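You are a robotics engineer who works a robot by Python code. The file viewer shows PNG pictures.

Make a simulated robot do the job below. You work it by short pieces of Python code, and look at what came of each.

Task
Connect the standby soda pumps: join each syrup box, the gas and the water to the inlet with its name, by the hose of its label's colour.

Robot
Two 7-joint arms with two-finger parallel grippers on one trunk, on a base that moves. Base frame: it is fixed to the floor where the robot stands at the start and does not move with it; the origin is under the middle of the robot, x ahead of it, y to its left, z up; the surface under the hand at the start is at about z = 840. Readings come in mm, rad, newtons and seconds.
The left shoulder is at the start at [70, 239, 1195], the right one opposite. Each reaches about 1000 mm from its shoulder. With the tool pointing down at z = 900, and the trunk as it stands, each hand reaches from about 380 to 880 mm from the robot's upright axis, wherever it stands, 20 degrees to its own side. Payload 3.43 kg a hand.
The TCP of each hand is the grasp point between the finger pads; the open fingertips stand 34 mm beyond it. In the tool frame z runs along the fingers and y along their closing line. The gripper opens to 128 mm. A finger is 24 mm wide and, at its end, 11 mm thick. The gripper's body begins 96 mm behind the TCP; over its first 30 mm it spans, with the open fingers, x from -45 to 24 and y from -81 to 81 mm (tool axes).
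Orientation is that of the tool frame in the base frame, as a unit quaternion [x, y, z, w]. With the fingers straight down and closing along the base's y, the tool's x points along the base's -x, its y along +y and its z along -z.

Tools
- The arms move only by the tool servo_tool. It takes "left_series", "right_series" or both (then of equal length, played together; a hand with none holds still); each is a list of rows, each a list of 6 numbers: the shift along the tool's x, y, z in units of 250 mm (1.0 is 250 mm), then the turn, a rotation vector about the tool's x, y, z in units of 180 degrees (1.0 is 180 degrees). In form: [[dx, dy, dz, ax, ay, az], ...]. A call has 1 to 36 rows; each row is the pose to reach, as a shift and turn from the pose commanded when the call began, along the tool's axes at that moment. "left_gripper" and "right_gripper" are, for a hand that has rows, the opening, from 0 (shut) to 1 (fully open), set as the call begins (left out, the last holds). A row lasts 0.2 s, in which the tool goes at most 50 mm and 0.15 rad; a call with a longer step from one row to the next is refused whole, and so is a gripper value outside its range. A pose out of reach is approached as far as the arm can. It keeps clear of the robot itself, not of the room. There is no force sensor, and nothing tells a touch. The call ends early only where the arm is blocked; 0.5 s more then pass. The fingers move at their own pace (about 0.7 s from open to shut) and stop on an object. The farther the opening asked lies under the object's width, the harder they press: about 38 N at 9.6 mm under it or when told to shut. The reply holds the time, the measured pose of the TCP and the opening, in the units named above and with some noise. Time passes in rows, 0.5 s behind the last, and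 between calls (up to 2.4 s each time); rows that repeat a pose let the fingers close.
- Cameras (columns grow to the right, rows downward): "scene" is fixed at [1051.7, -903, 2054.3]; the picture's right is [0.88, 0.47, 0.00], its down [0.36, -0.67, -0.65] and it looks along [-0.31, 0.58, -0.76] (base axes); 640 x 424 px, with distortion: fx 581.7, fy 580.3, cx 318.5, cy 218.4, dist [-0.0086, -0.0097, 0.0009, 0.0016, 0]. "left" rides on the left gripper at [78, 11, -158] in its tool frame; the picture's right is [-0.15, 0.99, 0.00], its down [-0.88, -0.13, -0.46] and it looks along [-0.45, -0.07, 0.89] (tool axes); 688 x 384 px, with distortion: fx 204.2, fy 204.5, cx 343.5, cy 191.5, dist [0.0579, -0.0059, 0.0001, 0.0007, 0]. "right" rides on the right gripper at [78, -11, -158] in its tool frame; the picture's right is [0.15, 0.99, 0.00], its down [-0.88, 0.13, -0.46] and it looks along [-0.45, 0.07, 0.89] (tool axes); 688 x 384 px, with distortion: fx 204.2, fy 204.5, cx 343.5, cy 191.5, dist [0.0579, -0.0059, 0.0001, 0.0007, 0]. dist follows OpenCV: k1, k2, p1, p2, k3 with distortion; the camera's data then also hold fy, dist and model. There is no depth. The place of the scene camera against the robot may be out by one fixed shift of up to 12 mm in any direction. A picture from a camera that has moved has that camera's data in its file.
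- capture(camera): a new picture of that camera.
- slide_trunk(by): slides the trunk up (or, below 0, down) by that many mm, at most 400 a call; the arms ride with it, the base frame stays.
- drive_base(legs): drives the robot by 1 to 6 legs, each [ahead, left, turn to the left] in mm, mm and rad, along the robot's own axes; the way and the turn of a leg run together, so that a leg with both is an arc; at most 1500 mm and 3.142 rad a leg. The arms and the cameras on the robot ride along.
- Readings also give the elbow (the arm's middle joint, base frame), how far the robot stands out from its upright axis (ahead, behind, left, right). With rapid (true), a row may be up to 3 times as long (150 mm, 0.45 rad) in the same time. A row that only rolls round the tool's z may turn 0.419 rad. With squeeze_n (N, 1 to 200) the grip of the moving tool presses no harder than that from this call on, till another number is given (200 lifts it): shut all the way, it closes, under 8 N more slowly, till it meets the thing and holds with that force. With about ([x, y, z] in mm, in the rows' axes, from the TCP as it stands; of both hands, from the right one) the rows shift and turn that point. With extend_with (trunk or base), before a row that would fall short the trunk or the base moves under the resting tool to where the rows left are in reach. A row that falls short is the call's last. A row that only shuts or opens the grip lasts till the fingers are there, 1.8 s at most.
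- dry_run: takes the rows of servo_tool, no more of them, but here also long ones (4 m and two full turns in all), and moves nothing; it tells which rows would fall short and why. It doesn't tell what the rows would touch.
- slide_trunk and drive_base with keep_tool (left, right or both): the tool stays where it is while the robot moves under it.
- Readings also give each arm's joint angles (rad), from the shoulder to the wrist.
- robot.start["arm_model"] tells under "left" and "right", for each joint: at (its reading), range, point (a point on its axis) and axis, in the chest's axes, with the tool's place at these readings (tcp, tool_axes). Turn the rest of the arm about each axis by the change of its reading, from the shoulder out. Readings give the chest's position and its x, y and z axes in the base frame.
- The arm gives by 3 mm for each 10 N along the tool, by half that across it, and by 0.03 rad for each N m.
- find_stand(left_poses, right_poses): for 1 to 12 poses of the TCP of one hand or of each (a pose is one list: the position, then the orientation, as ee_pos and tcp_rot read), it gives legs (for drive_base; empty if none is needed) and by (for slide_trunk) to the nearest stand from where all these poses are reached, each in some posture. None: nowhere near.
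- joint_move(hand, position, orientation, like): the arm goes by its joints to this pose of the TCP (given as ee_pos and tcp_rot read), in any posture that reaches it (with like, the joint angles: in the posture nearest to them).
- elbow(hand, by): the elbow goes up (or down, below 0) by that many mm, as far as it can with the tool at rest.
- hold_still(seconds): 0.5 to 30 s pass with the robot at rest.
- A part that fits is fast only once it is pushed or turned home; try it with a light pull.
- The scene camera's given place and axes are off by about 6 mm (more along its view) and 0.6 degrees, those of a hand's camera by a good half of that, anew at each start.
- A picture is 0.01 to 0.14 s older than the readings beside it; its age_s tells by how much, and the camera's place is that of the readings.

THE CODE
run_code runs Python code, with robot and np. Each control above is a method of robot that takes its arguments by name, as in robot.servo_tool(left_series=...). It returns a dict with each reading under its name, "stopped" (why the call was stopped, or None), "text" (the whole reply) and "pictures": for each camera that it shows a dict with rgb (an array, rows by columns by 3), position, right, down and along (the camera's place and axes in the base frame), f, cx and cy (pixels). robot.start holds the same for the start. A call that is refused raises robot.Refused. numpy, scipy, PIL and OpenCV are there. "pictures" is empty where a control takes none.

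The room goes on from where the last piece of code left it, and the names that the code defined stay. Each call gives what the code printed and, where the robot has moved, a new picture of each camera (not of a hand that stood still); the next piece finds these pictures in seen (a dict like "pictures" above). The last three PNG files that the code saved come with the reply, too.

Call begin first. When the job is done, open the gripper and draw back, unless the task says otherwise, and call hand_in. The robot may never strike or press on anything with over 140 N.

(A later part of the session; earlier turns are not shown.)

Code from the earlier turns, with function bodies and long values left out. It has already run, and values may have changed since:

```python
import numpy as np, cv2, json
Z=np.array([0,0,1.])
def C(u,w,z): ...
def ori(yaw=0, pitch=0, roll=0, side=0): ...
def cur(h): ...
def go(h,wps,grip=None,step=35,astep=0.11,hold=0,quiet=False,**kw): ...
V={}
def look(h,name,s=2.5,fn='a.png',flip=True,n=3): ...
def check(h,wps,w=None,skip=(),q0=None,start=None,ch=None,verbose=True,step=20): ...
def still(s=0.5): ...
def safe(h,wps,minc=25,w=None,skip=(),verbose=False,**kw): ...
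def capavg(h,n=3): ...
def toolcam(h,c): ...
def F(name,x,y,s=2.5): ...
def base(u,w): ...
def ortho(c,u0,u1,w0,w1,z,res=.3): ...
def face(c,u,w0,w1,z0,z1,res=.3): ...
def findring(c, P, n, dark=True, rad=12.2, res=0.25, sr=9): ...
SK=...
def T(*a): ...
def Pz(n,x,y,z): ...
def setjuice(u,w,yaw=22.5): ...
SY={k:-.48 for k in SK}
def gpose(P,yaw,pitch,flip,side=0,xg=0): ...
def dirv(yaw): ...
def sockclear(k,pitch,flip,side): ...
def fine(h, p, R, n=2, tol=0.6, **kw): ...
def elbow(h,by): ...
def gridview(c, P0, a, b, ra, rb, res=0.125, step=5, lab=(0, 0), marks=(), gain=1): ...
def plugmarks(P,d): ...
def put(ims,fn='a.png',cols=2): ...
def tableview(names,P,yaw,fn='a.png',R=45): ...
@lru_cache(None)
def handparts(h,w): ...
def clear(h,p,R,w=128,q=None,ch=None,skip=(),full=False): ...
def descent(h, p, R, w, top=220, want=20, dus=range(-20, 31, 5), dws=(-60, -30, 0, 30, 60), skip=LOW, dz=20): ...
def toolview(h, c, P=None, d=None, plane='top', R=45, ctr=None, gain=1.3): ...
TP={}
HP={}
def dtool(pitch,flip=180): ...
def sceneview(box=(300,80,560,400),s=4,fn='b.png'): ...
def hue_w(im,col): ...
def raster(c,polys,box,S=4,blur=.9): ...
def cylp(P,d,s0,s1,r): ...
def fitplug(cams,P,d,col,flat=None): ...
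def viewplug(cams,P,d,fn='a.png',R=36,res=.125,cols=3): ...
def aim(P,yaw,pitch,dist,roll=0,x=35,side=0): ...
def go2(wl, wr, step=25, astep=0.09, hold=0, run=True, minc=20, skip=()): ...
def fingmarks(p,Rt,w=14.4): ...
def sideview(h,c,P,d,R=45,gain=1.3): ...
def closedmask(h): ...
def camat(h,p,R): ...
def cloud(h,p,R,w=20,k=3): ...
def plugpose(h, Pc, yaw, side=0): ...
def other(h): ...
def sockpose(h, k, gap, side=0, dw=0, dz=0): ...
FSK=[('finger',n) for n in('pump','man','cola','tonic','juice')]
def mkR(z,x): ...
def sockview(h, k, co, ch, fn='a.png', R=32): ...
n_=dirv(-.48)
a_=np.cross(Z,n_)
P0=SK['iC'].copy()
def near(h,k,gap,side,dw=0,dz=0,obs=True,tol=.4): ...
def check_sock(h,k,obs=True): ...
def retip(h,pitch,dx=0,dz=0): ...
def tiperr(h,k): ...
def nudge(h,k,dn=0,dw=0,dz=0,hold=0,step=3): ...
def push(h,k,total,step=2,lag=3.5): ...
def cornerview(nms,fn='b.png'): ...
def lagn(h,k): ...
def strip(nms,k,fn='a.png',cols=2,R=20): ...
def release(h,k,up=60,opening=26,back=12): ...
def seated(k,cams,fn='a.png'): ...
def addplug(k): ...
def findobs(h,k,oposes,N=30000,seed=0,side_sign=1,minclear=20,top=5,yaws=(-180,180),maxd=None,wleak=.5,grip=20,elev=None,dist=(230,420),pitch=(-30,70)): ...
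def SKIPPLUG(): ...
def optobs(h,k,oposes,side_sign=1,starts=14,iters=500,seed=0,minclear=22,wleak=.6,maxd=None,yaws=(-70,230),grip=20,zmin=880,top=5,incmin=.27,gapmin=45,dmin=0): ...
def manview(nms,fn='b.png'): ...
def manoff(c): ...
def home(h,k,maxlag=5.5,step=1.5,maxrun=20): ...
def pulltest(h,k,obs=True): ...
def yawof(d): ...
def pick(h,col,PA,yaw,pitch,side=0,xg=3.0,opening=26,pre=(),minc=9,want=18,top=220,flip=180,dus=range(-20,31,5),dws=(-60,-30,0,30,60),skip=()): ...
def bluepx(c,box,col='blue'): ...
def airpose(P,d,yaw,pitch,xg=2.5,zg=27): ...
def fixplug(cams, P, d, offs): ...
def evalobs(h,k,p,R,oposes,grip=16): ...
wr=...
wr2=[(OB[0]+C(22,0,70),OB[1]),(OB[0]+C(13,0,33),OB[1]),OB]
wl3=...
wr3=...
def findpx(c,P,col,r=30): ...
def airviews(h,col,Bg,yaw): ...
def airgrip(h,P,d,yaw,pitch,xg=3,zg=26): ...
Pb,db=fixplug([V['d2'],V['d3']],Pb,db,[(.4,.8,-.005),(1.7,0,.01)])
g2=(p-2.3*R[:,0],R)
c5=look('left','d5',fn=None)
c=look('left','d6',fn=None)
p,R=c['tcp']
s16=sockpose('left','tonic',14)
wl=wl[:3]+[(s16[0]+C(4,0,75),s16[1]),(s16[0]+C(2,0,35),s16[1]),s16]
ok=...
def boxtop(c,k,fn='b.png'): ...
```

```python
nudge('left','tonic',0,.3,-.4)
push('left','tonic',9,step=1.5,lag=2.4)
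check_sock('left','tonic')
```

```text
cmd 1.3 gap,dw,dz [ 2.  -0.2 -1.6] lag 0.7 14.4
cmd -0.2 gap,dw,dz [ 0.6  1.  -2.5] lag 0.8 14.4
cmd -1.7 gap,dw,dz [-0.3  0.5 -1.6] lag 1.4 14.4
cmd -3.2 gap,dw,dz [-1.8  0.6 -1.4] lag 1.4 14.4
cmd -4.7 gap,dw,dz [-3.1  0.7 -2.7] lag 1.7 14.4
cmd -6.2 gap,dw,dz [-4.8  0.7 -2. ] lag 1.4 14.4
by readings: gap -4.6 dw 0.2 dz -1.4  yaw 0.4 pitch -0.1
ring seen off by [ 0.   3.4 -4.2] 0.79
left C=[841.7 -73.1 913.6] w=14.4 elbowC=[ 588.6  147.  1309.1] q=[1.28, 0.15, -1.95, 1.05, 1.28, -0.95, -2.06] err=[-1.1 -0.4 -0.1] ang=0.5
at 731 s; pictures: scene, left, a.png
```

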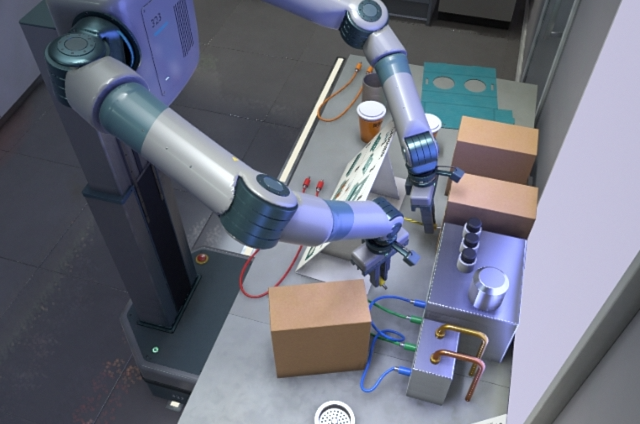

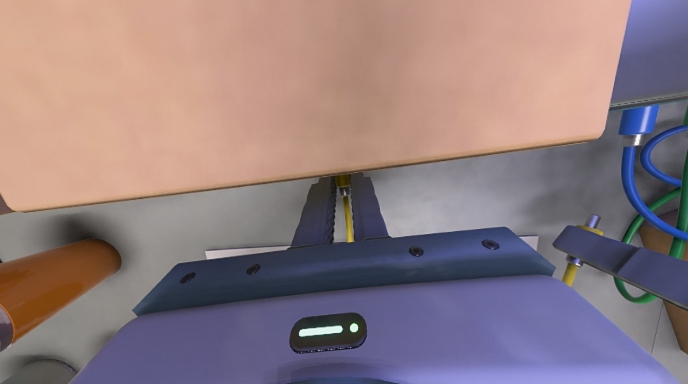

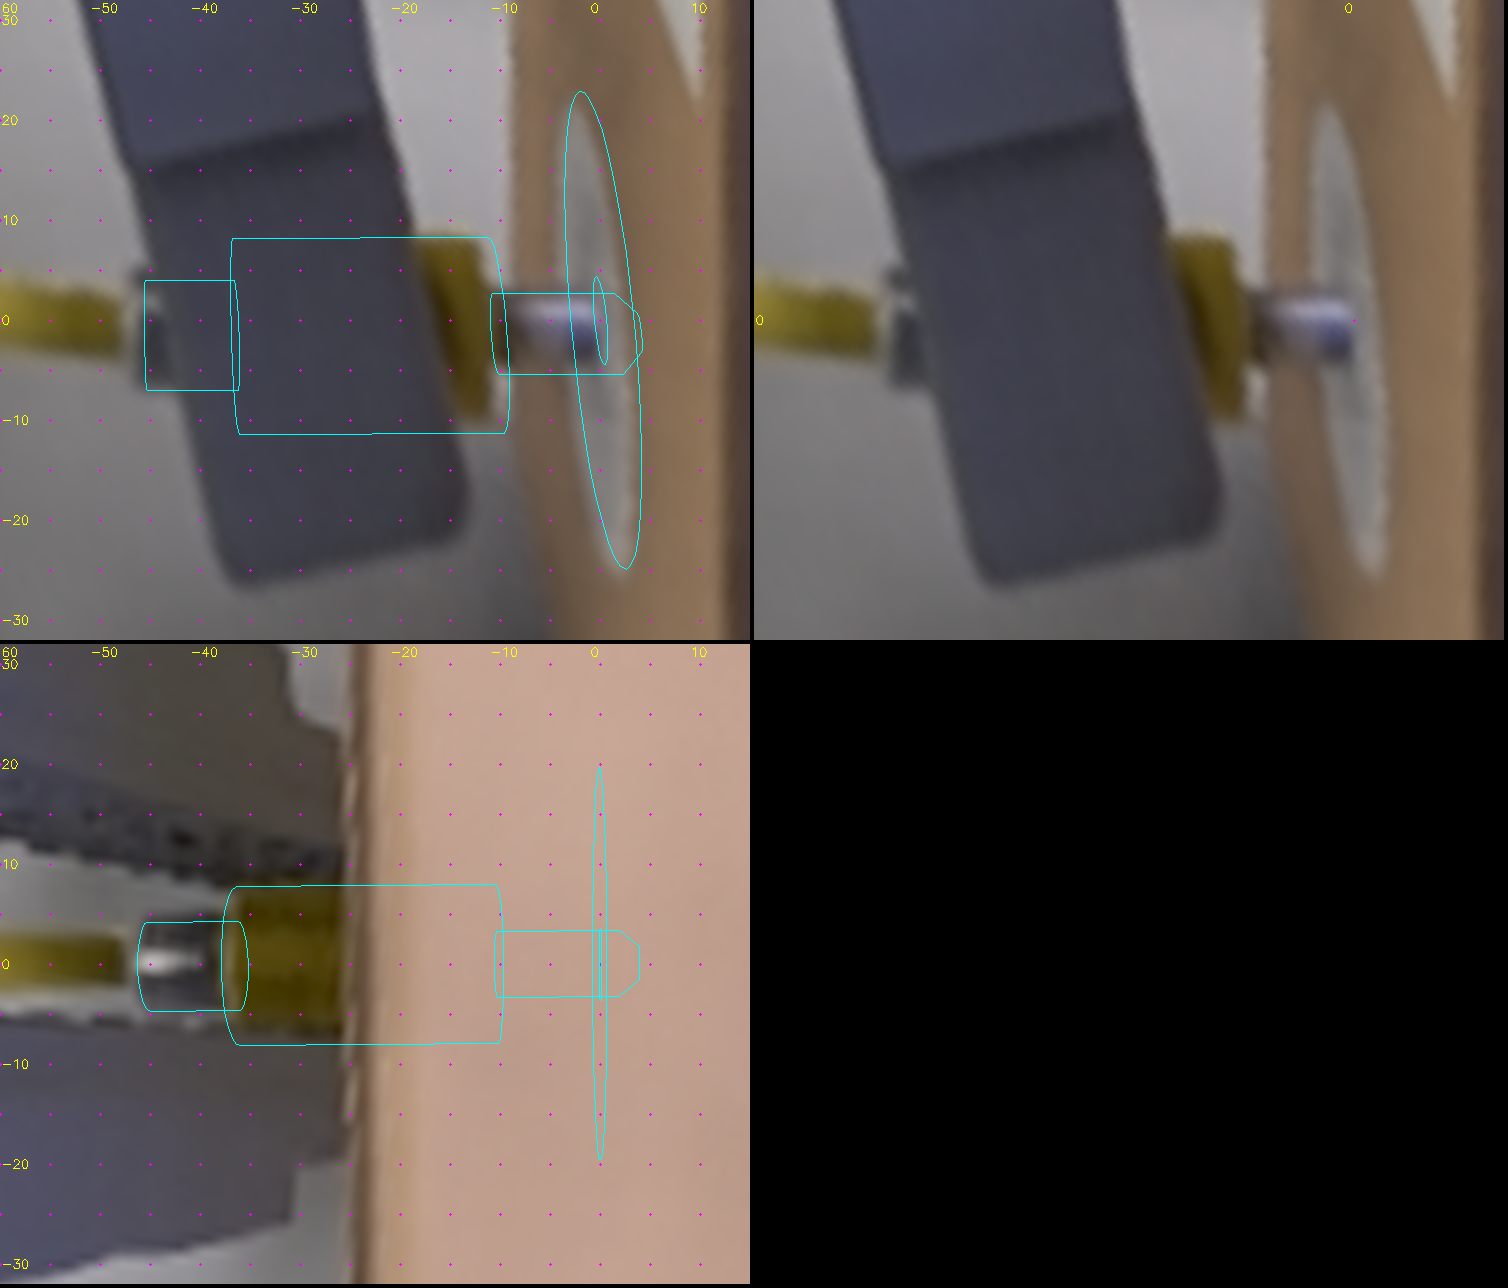

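```python
home('left','tonic',maxrun=15);check_sock('left','tonic');boxtop(V['ch'],'tonic')
```

```text
gap,dw,dz [-4.8  0.7 -2.9] lag 2.6
gap,dw,dz [-7.7 -1.2 -3.3] lag 1.2
gap,dw,dz [-8.7  1.2 -2.6] lag 1.7
gap,dw,dz [-9.4  0.  -2.1] lag 2.4
gap,dw,dz [-9.6 -0.  -2.1] lag 3.7
gap,dw,dz [-10.1   0.1  -2.6] lag 4.6
gap,dw,dz [-10.9   1.1  -2.3] lag 5.3
gap,dw,dz [-12.4  -0.1  -2.9] lag 5.4
gap,dw,dz [-14.8   1.3  -2.5] lag 4.5
gap,dw,dz [-15.1   1.3  -2.6] lag 5.6
by readings: gap -14.8 dw 0.6 dz -2.5  yaw 0.2 pitch -0.6
ring seen off by [ 0.   4.9 -4.6] 0.2
left C=[852.1 -72.5 913.3] w=14.4 elbowC=[ 588.1  138.3 1306.3] q=[1.27, 0.12, -1.93, 0.97, 1.32, -0.95, -2.14] err=[-5.6  0.4 -0.4] ang=0.6
at 736 s; pictures: scene, left, a.png, b.png
```

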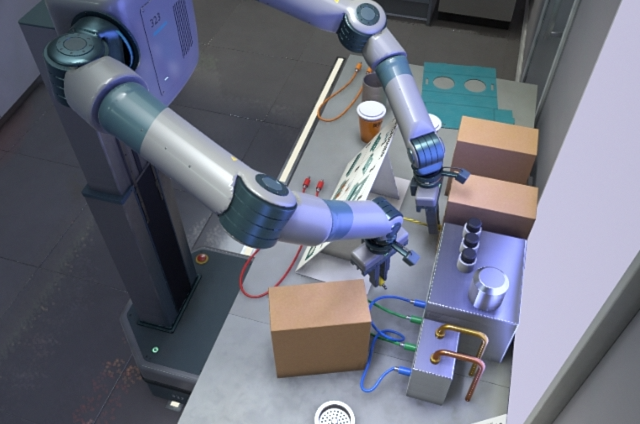

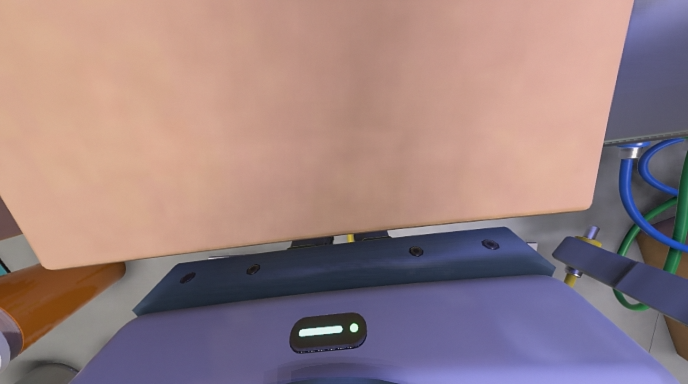

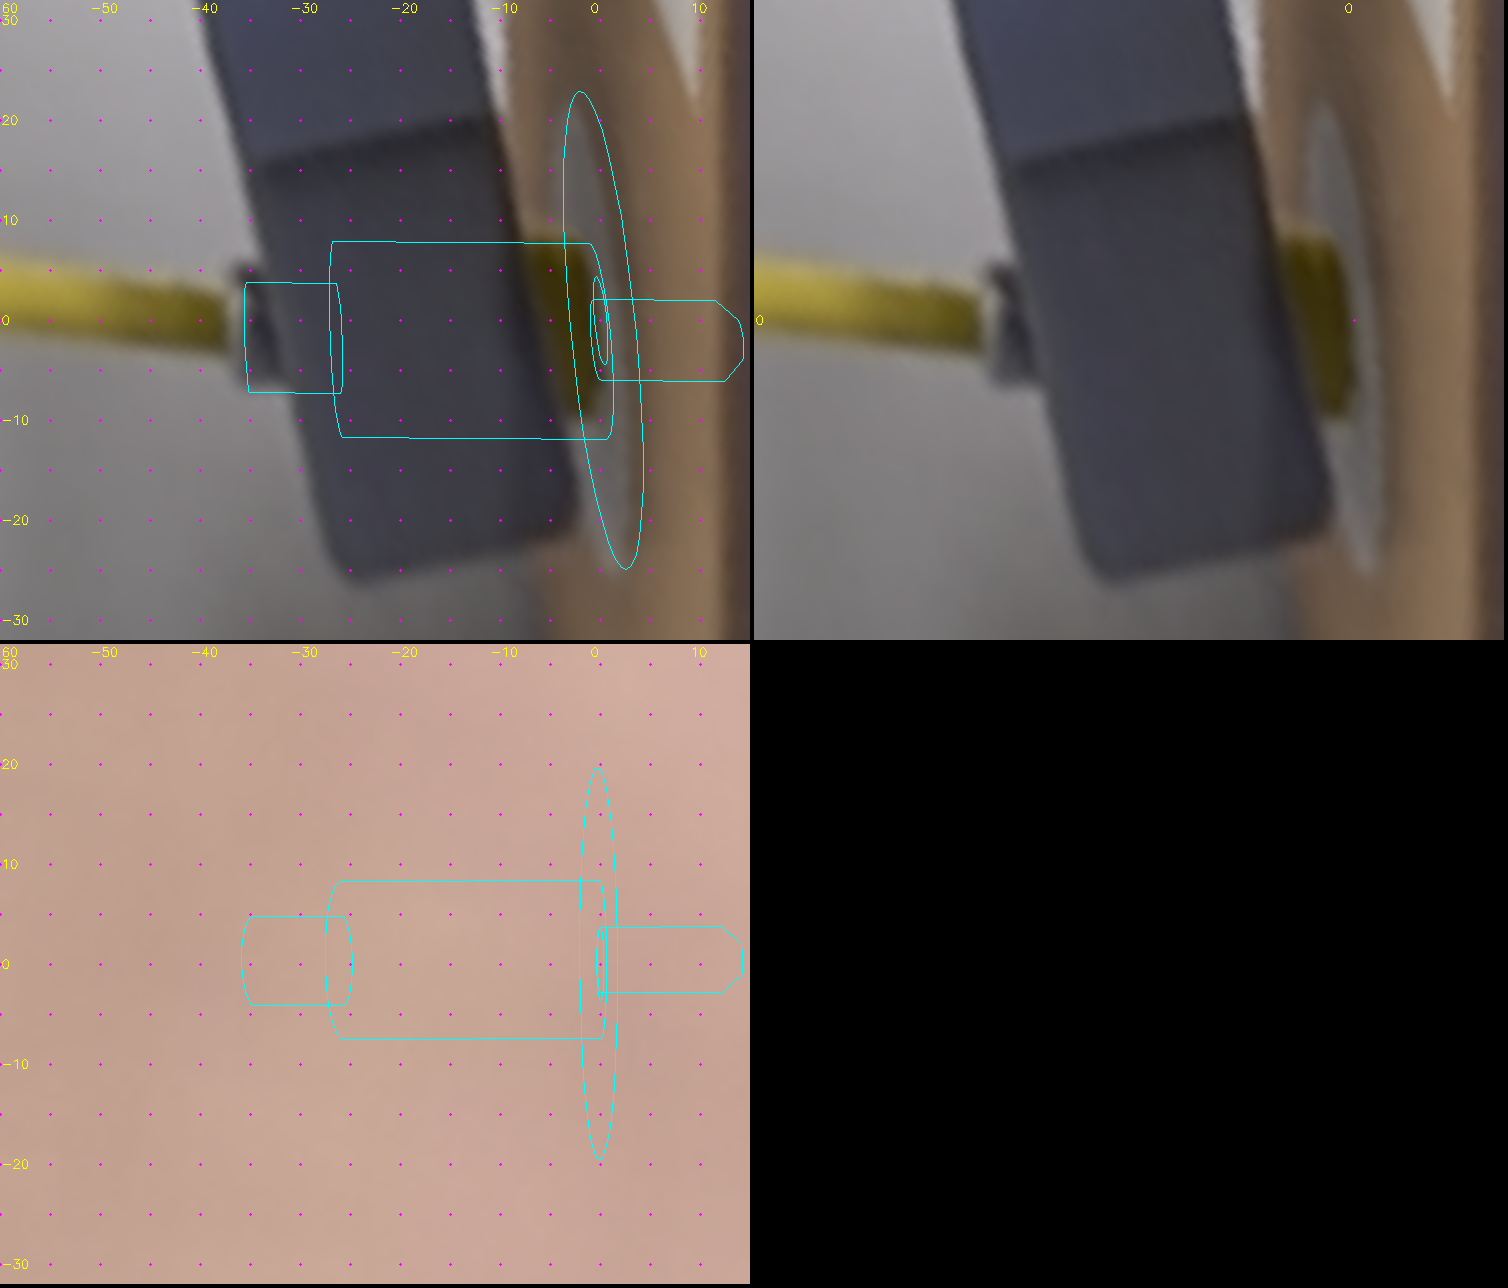

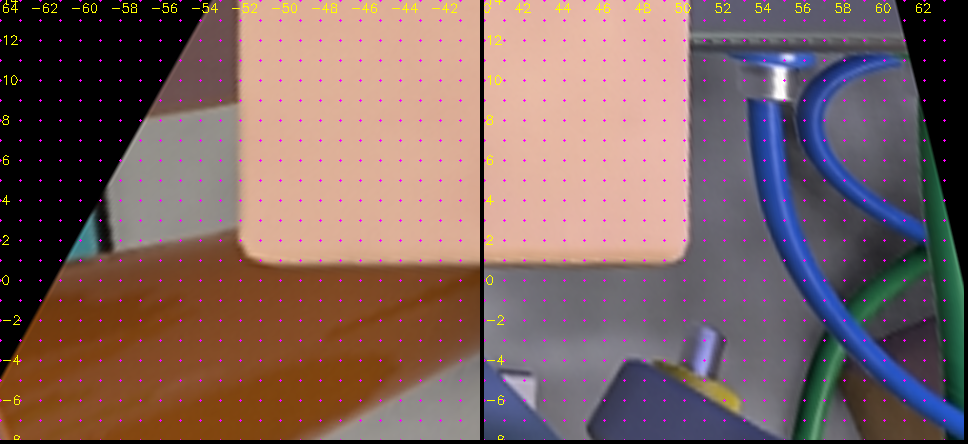

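```python
nudge('left','tonic',1.0);print(tiperr('left','tonic'),lagn('left','tonic'))
pulltest('left','tonic');release('left','tonic',up=60,back=8);addplug('tonic');still()
c1=look('right','s1',fn='c.png');c2=look('left','s2',fn=None);seated('tonic',[c1,c2])
```

```text
[-15.2   1.2  -2.6] 6.570071236744737
pull: moved 0.0 lag -2.1
back [-15.1   1.4  -2.6] 1.1738132384733289
left C=[826.8 -73.3 974.5] w=26.4 elbowC=[ 598.5  178.6 1354.1] q=[1.38, 0.22, -1.94, 1.26, 1.27, -1.02, -1.95] err=[-1.6 -0.7  2.3] ang=0.3
view off the face by 9 deg
view off the face by 2 deg
at 742 s; pictures: scene, left, b.png, c.png, a.png
```

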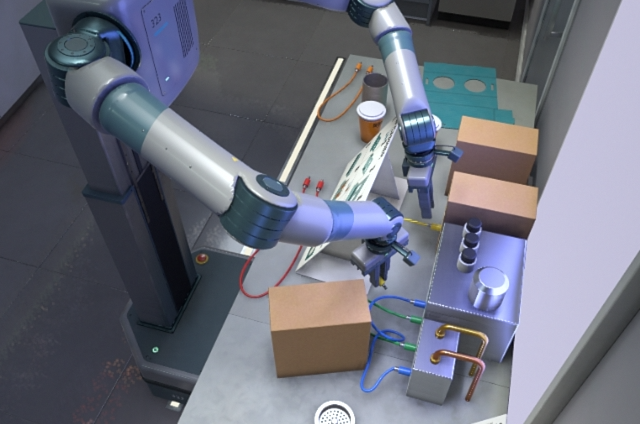

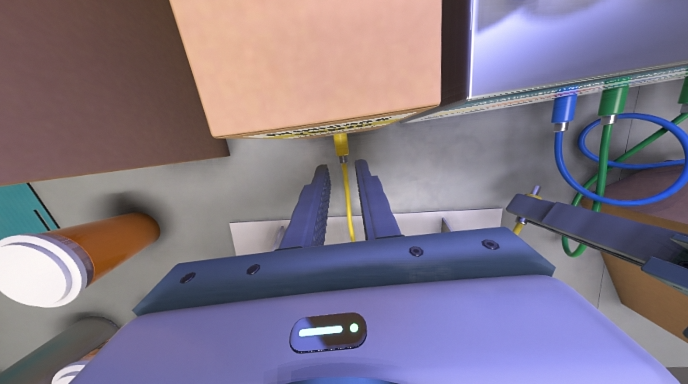

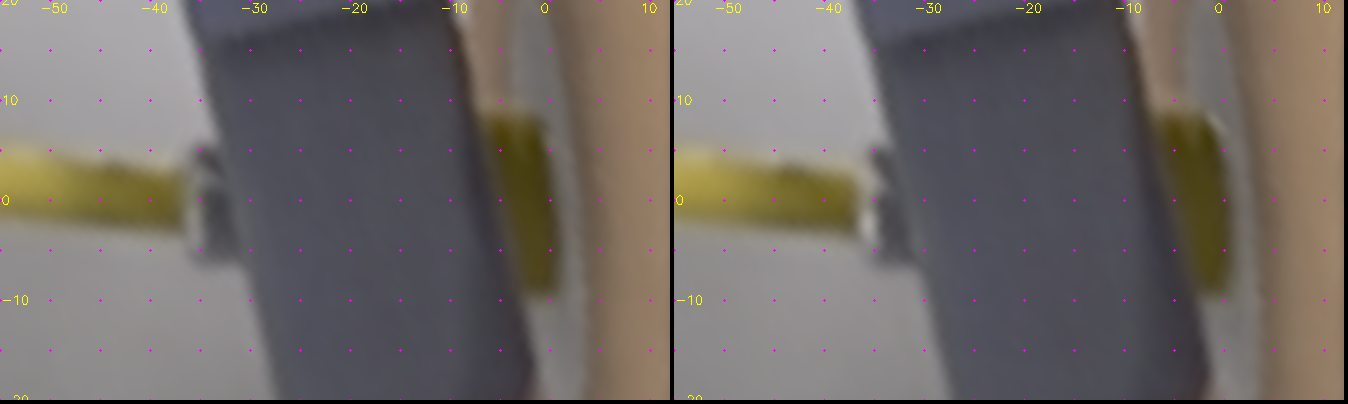

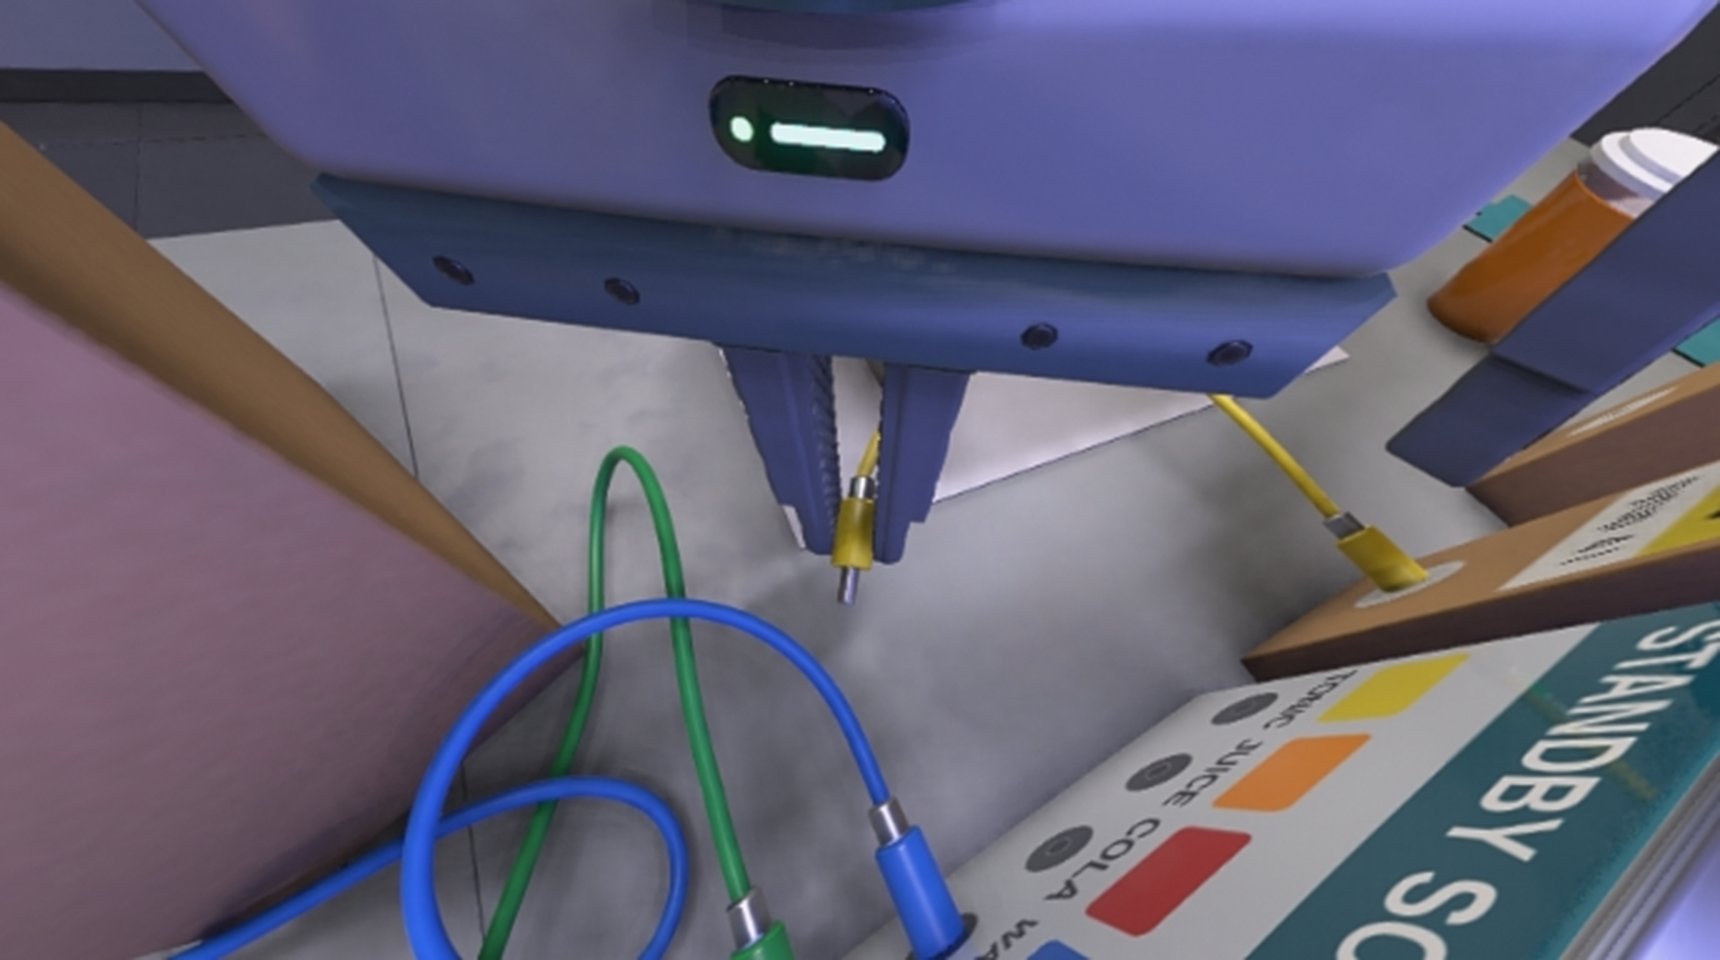

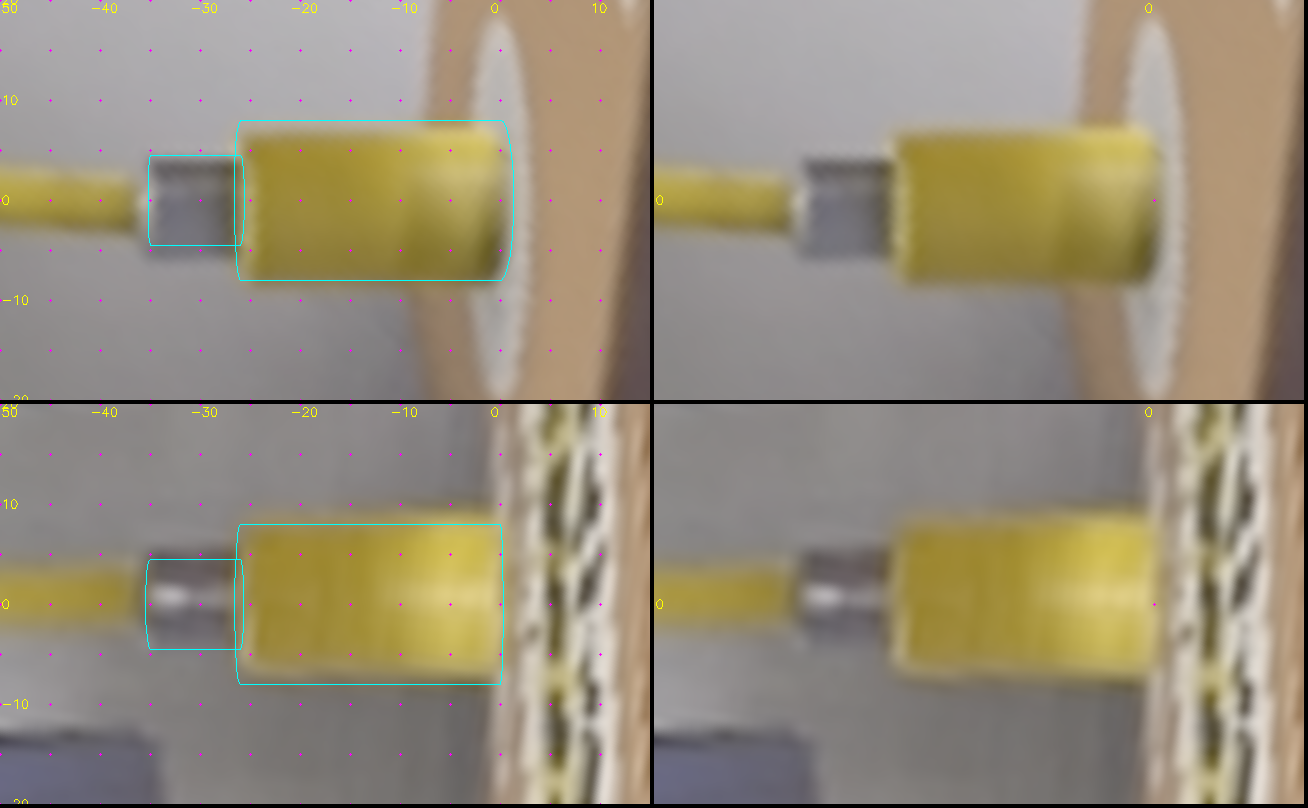

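```python
p,R=cur('left');safe('left',[(p+C(-3,10,120),R),(C(820,0,1230),R)],grip=20/128,minc=20)
retip('right',12.5,dx=0,dz=-.6);print(HP['right'])
op=[sockpose('right','iT',g_,8) for g_ in(2,-15,14)]
print([clear('right',*o,16,skip=FSK+SKIPPLUG()) for o in op])
o1=optobs2('left','iT',op,side_sign=1,yaws=(140,250),starts=20,iters=450,minclear=21,incmin=.25,top=7,ps=(-15,35))
```

```text
left C=[ 818.1    1.8 1230.5] w=20.4 elbowC=[ 567.3  280.1 1512.8] q=[1.76, 0.47, -1.82, 1.59, 1.52, -1.29, -2.02] err=[-1.9  1.8  0.5] ang=0.3
[array([ 2.6,  0. , 28.1]), array([1. , 0. , 0.2])]
[(30.8, 'cam', 'heads'), (17.7, 'body', 'pump'), (34.5, 'wrist', 'sign')]
0 f 1.31 sz 0.63 leak 1.14 inc 0.38 [793.1  23.6 915. ] ypS [235.  13.  -3.] cam [ 767.9   -7.1 1088.9] (-9.7, 'forearm', 'sign') ik 0.55 110 [90. 66.] [1.5, 0.4, -2.5, 1.5, 0.5, -0.1, -3.0]
1 f 1.34 sz 0.59 leak 1.25 inc 0.35 [771.9  12.5 920.1] ypS [248.  18. -10.] cam [ 779.9  -17.3 1095.8] (20.8, 'forearm', 'sign') ik 0.55 107 [91. 33.] [1.6, 0.3, -2.5, 1.7, 0.8, -0.3, -3.0]
2 f 1.36 sz 0.85 leak 0.85 inc 0.29 [743.6 131.5 979.9] ypS [184.  29.  -3.] cam [ 752.3  133.7 1158.1] (24.5, 'body', 'cola') ik 0.00 203 [ 92. 315.] [1.5, 0.3, -2.5, 0.9, -0.7, 1.3, -2.8]
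3 f 1.37 sz 0.81 leak 0.93 inc 0.30 [766.1 129.5 988.9] ypS [237.  19.  -2.] cam [ 750.1  113.7 1165.9] (23.4, 'body', 'cola') ik 0.00 240 [93. 34.] [1.6, 0.5, -2.4, 1.2, -0.7, 0.9, -1.9]
4 f 1.39 sz 0.83 leak 0.94 inc 0.35 [796.9 113.4 975.9] ypS [226.   8.   4.] cam [ 741.2   89.3 1143.7] (22.2, 'body', 'cola') ik 0.00 205 [90. 51.] [1.6, 0.4, -2.5, 1.2, -0.9, 0.7, -1.9]
5 f 1.41 sz 0.80 leak 1.03 inc 0.33 [752.6  84.7 969.4] ypS [184.  25.  -9.] cam [ 752.2   67.9 1147. ] (21.2, 'finger', 'supL') ik 0.00 145 [ 92. 317.] [1.5, 0.1, -2.5, 0.9, -0.8, 1.3, -2.6]
6 f 1.46 sz 0.84 leak 1.04 inc 0.39 [765.4  58.5 948.1] ypS [202.  17.  -6.] cam [ 742.6   42.6 1124.3] (21.3, 'cam', 'sign') ik 0.00 128 [ 91. 227.] [1.5, 0.2, -2.5, 1.0, -0.8, 1.1, -2.3]
at 745 s; pictures: scene, left
```

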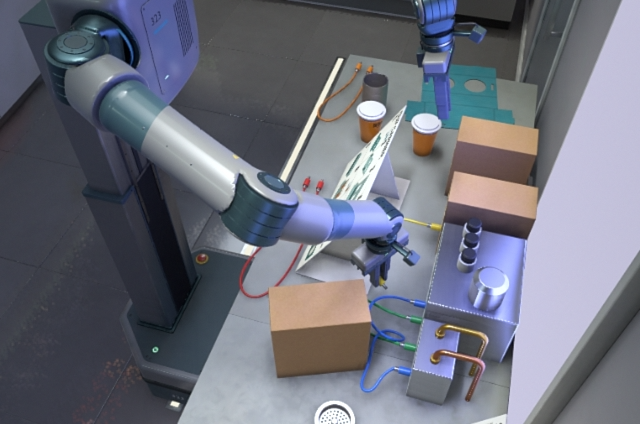

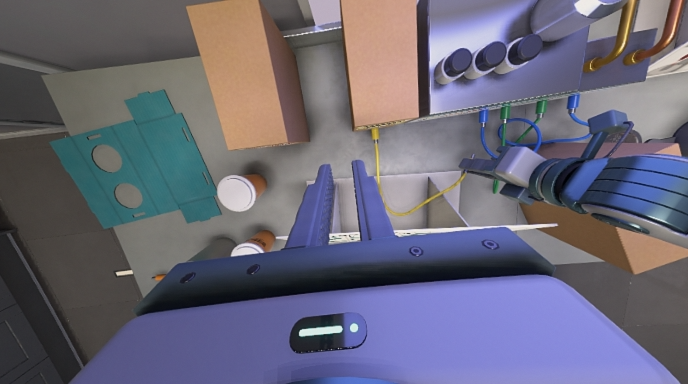

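```python
def obsway(h,pose,yaws,z=1230,off=(0,0)):
    p0=cur(h)[0];p,R=pose;hi=np.r_[p[:2],z]+C(*off,0);n=len(yaws)+1
    return [(p0+(hi-p0)*(i+1)/n,ori(y,8,180)) for i,y in enumerate(yaws)]+[(hi,R),(p+C(*off,50),R),(p,R)]
for i in(0,4):
    print(i);check('left',obsway('left',o1[i],(75,150)))
t14=sockpose('right','iT',13,6)
rw=[(C(785,-270,935),ori(-25,4,180,7)),(C(815,-215,930),ori(-5,11,180,6)),t14]
check('right',rw,skip=FSK+SKIPPLUG())
```

```text
0
   [ 811.     7.9 1230. ] (88.0, 'finger', 'sign') ikerr 0.000 [1.76, 0.36, -1.85, 1.4, 1.68, -1.49, -0.83]
   [ 802.    15.7 1230. ] (84.3, 'finger', 'sign') ikerr 0.000 [1.77, 0.35, -1.89, 1.29, 1.87, -1.52, 0.35]
   [ 793.1   23.6 1230. ] (79.6, 'finger', 'sign') ikerr 0.000 [1.81, 0.45, -1.97, 1.32, 2.09, -1.35, 1.7]
   [793.1  23.6 965. ] (21.2, 'body', 'sign') ikerr 0.000 [1.41, 0.34, -2.05, 1.07, 1.96, -1.07, 1.55]
   [793.1  23.6 915. ] (21.2, 'body', 'cola') ikerr 0.000 [1.32, 0.29, -2.04, 0.94, 1.96, -1.04, 1.48]
4
   [ 812.3   37.8 1230. ] (87.4, 'finger', 'sign') ikerr 0.000 [1.77, 0.41, -1.86, 1.42, 1.67, -1.48, -0.87]
   [ 804.6   75.6 1230. ] (83.3, 'finger', 'sign') ikerr 0.000 [1.78, 0.45, -1.9, 1.32, 1.85, -1.52, 0.27]
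   [ 796.9  113.4 1230. ] (77.3, 'finger', 'sign') ikerr 0.000 [1.83, 0.64, -1.97, 1.45, 1.95, -1.3, 1.49]
   [ 796.9  113.4 1025.9] (32.5, 'body', 'sign') ikerr 0.000 [1.52, 0.57, -2.03, 1.32, 1.82, -1.03, 1.44]
   [796.9 113.4 975.9] (22.2, 'body', 'cola') ikerr 0.000 [1.44, 0.53, -2.04, 1.24, 1.81, -0.97, 1.4]
   [ 785. -270.  935.] (26.1, 'flange', 'sign') ikerr 0.000 [1.44, 0.38, -2.17, 1.37, -1.65, 0.78, 1.53]
   [ 815. -215.  930.] (36.3, 'flange', 'sign') ikerr 0.000 [1.42, 0.26, -2.18, 1.26, -1.71, 0.74, 1.27]
   [ 826.4 -185.2  916.8] (35.4, 'wrist', 'sign') ikerr 0.000 [1.38, 0.19, -2.17, 1.17, -1.69, 0.73, 1.17]
at 745 s; pictures: none, as the robot has not moved
```

```python
if safe('left',obsway('left',o1[4],(75,150)),minc=20) and safe('right',rw,step=10,astep=.06,minc=20,skip=FSK+SKIPPLUG()):
    fine('right',*t14);still();check_sock('right','iT');print(tiperr('right','iT'))
    def pumptop(c,fn='b.png'):
        put([gridview(c,P0+s*115*a_,-a_,n_,(-10,10),(-6,14),res=.04,lab=(-s*115,0),step=1) for s in(1,-1)],fn)
    pumptop(V['ch'])
```

```text
left C=[795.9 112.9 978. ] w=20.4 elbowC=[ 560.3  306.2 1385.5] q=[1.45, 0.54, -2.05, 1.24, 1.82, -0.97, 1.4] err=[-1.  -0.4  2.1] ang=0.2
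right C=[ 827.9 -182.7  916.3] w=14.6 elbowC=[ 602.4 -419.3 1352.7] q=[1.39, 0.19, -2.17, 1.18, -1.7, 0.72, 1.19] err=[ 1.5  2.5 -0.5] ang=0.3
by readings: gap 14.1 dw -1.2 dz -1.5  yaw -0.0 pitch -0.0
ring seen off by [-0.  -0.7 -0.6] 0.98
right C=[ 825.8 -185.9  914.6] w=14.6 elbowC=[ 602.7 -423.3 1352. ] q=[1.39, 0.2, -2.17, 1.18, -1.71, 0.72, 1.19] err=[-0.6 -0.7 -2.2] ang=0.2
[13.6 -0.8 -2.2]
at 761 s; pictures: scene, right, left, a.png, b.png
```

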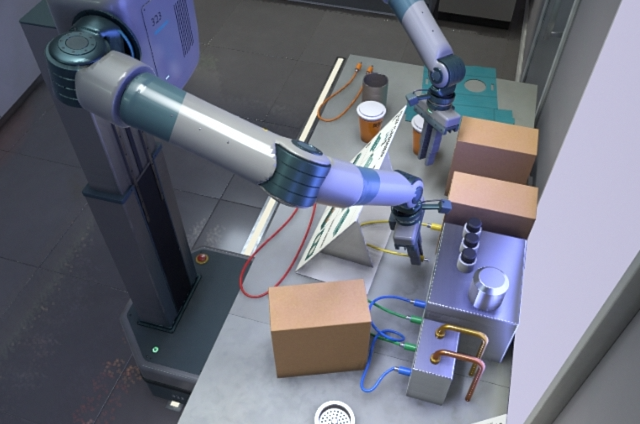

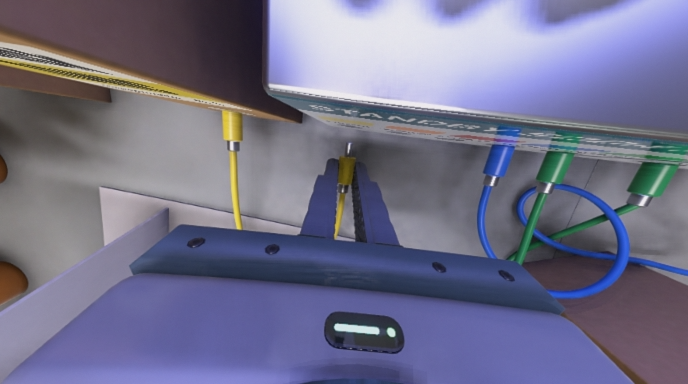

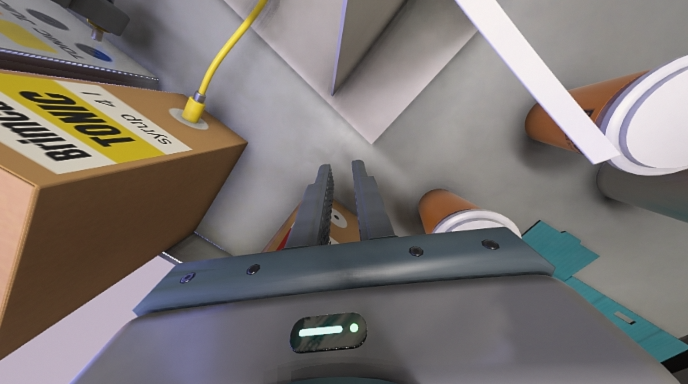

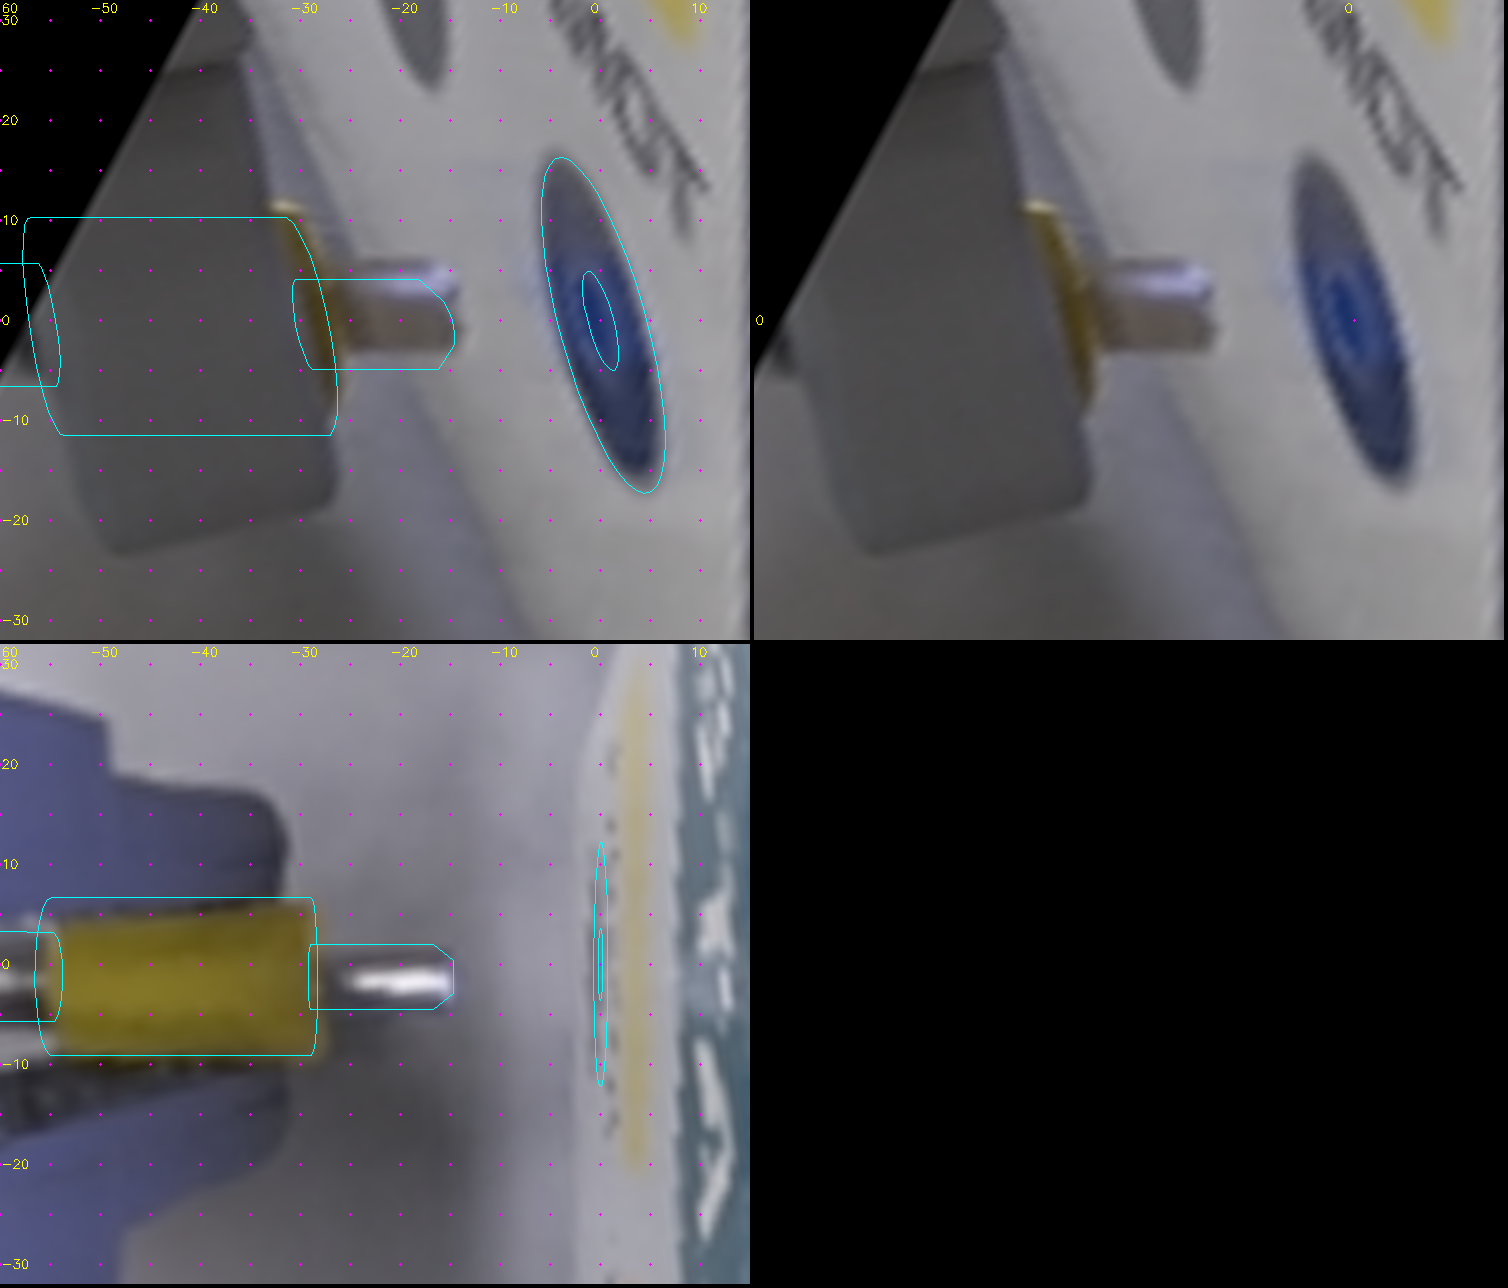

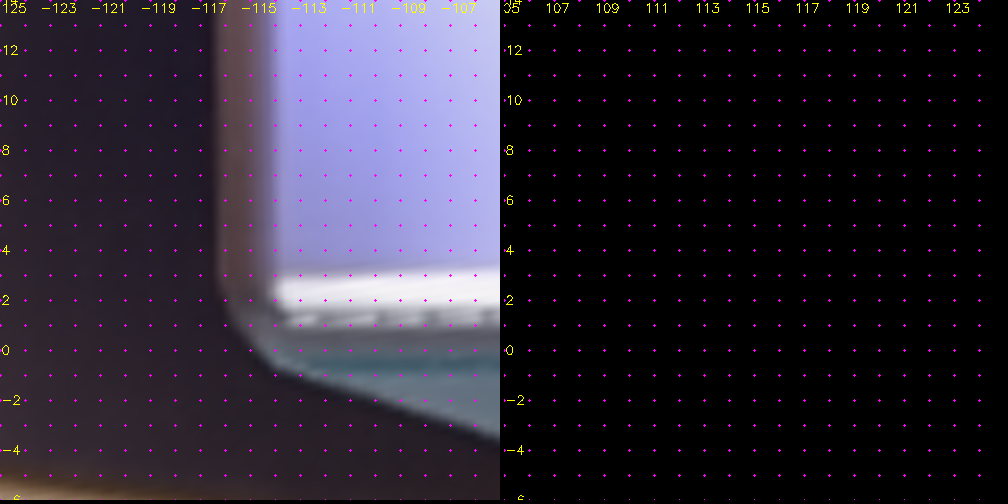

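```python
near('right','iT',3,6,dw=1.1,dz=-.4);print(tiperr('right','iT'));pumptop(V['ch'])
```

```text
by readings: gap 4.0 dw 0.7 dz -0.5  yaw -0.2 pitch 0.1
ring seen off by [-0.  -0.5  0.1] 0.91
right C=[ 836.3 -185.1  916.4] w=14.6 elbowC=[ 600.5 -417.4 1346.2] q=[1.38, 0.19, -2.15, 1.14, -1.68, 0.72, 1.15] err=[-0.1 -0.9  0. ] ang=0.5
[ 3.   0.2 -0.3]
at 764 s; pictures: scene, right, a.png, b.png
```

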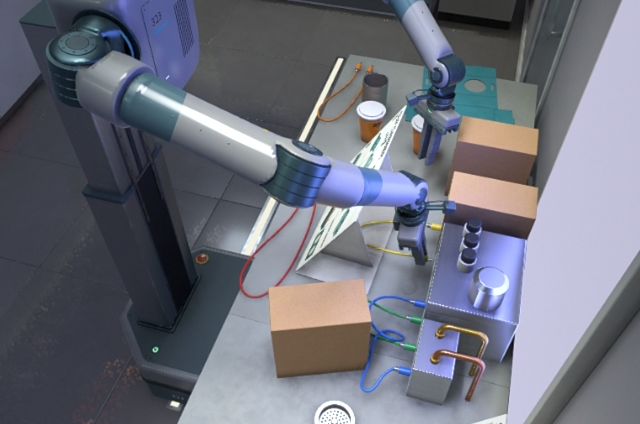

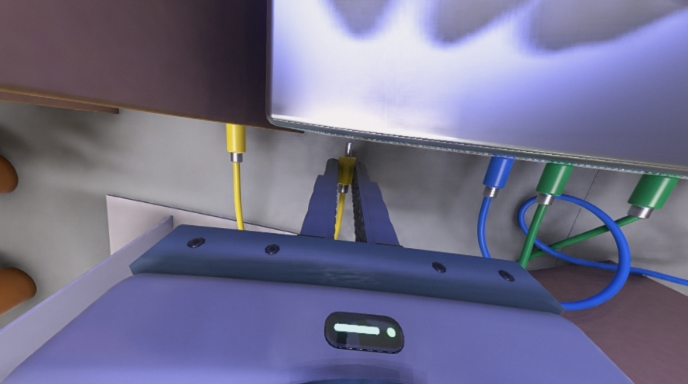

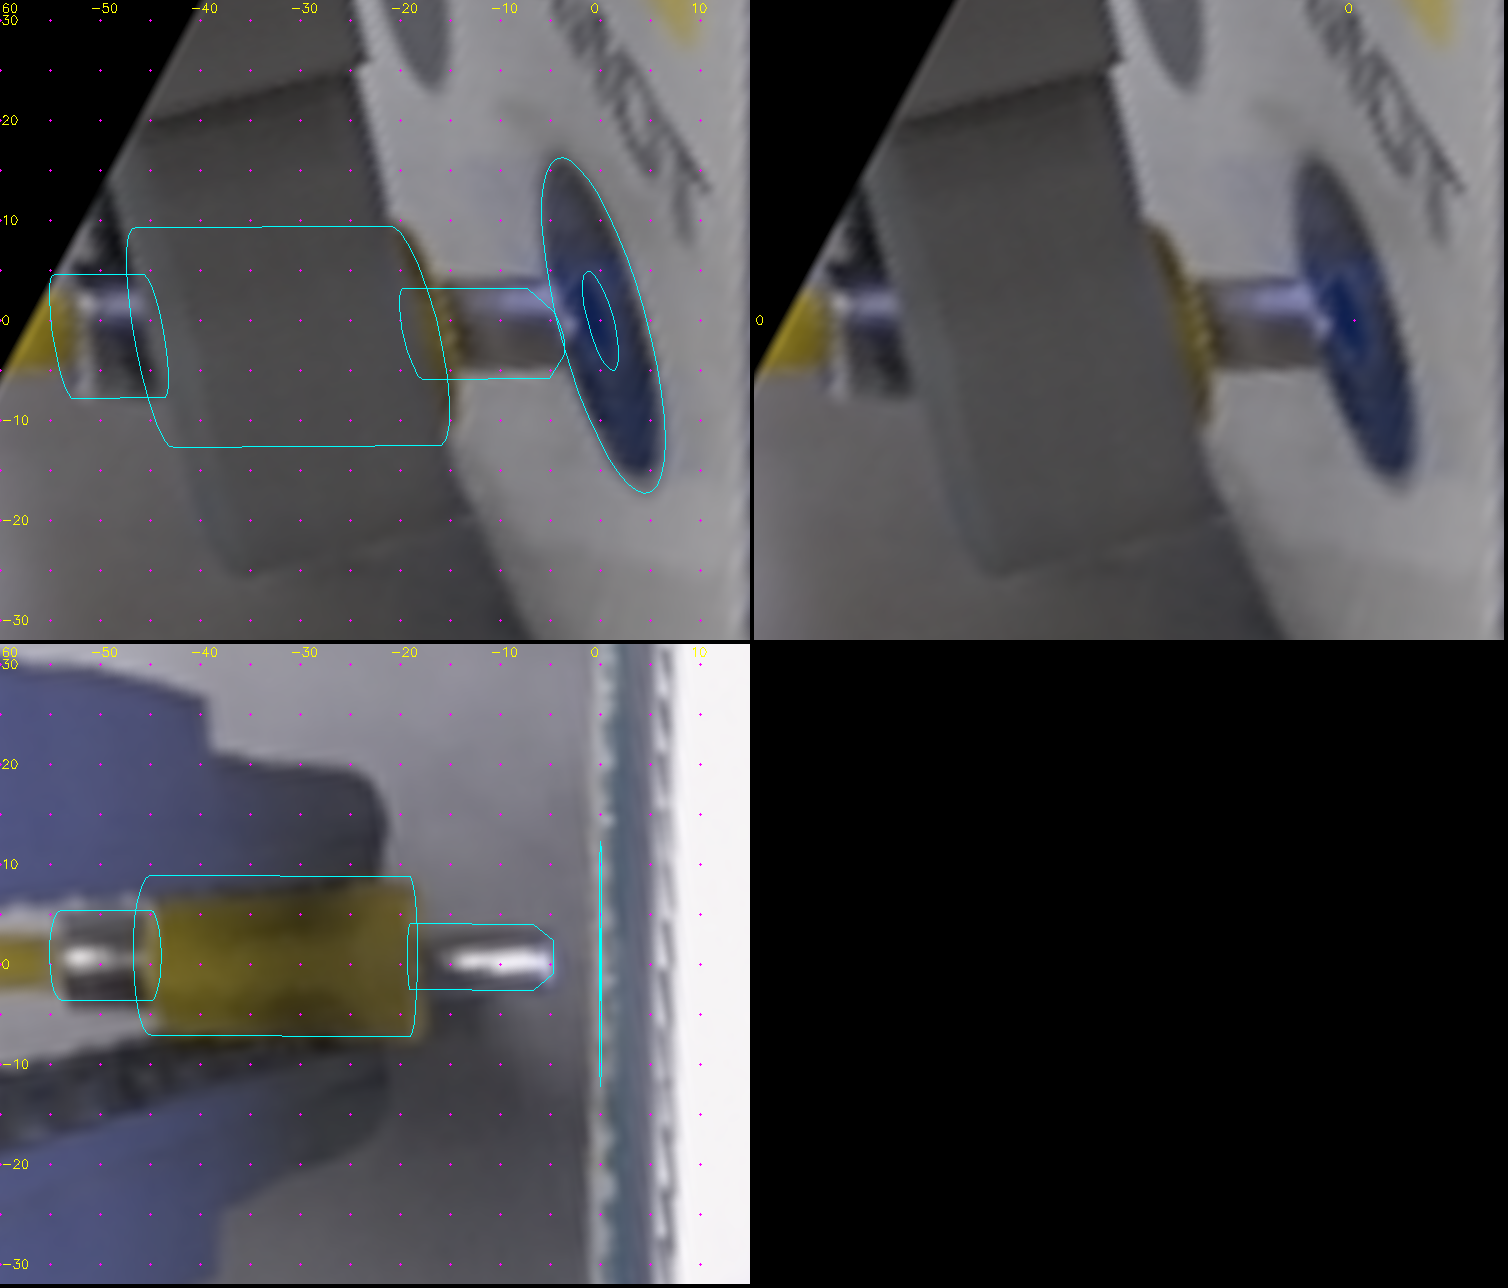

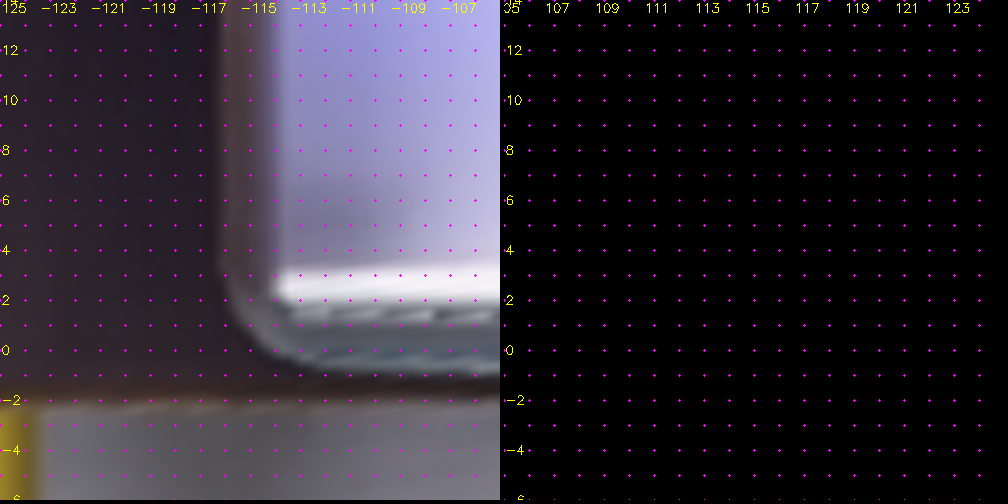

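```python
nudge('right','iT',0,0,.7)
ok=push('right','iT',9,step=1.5,lag=2.6)
check_sock('right','iT')
```

```text
cmd 0.8 gap,dw,dz [ 0.9  0.5 -0. ] lag 0.1 14.6
cmd -0.7 gap,dw,dz [ 1.  -0.8  0.2] lag 1.7 14.6
cmd -2.2 gap,dw,dz [-0.3  1.4  0.9] lag 1.9 14.6
cmd -3.7 gap,dw,dz [-0.9  0.4 -0.7] lag 2.8 14.6
by readings: gap -1.4 dw 0.3 dz 0.2  yaw -0.2 pitch 0.2
ring seen off by [-0.  -0.6 -0. ] 0.88
right C=[ 840.2 -184.9  915.9] w=14.6 elbowC=[ 600.1 -417.1 1346.4] q=[1.37, 0.19, -2.15, 1.11, -1.66, 0.73, 1.12] err=[-2.2 -0.7 -1.2] ang=0.4
at 767 s; pictures: scene, right, a.png
```

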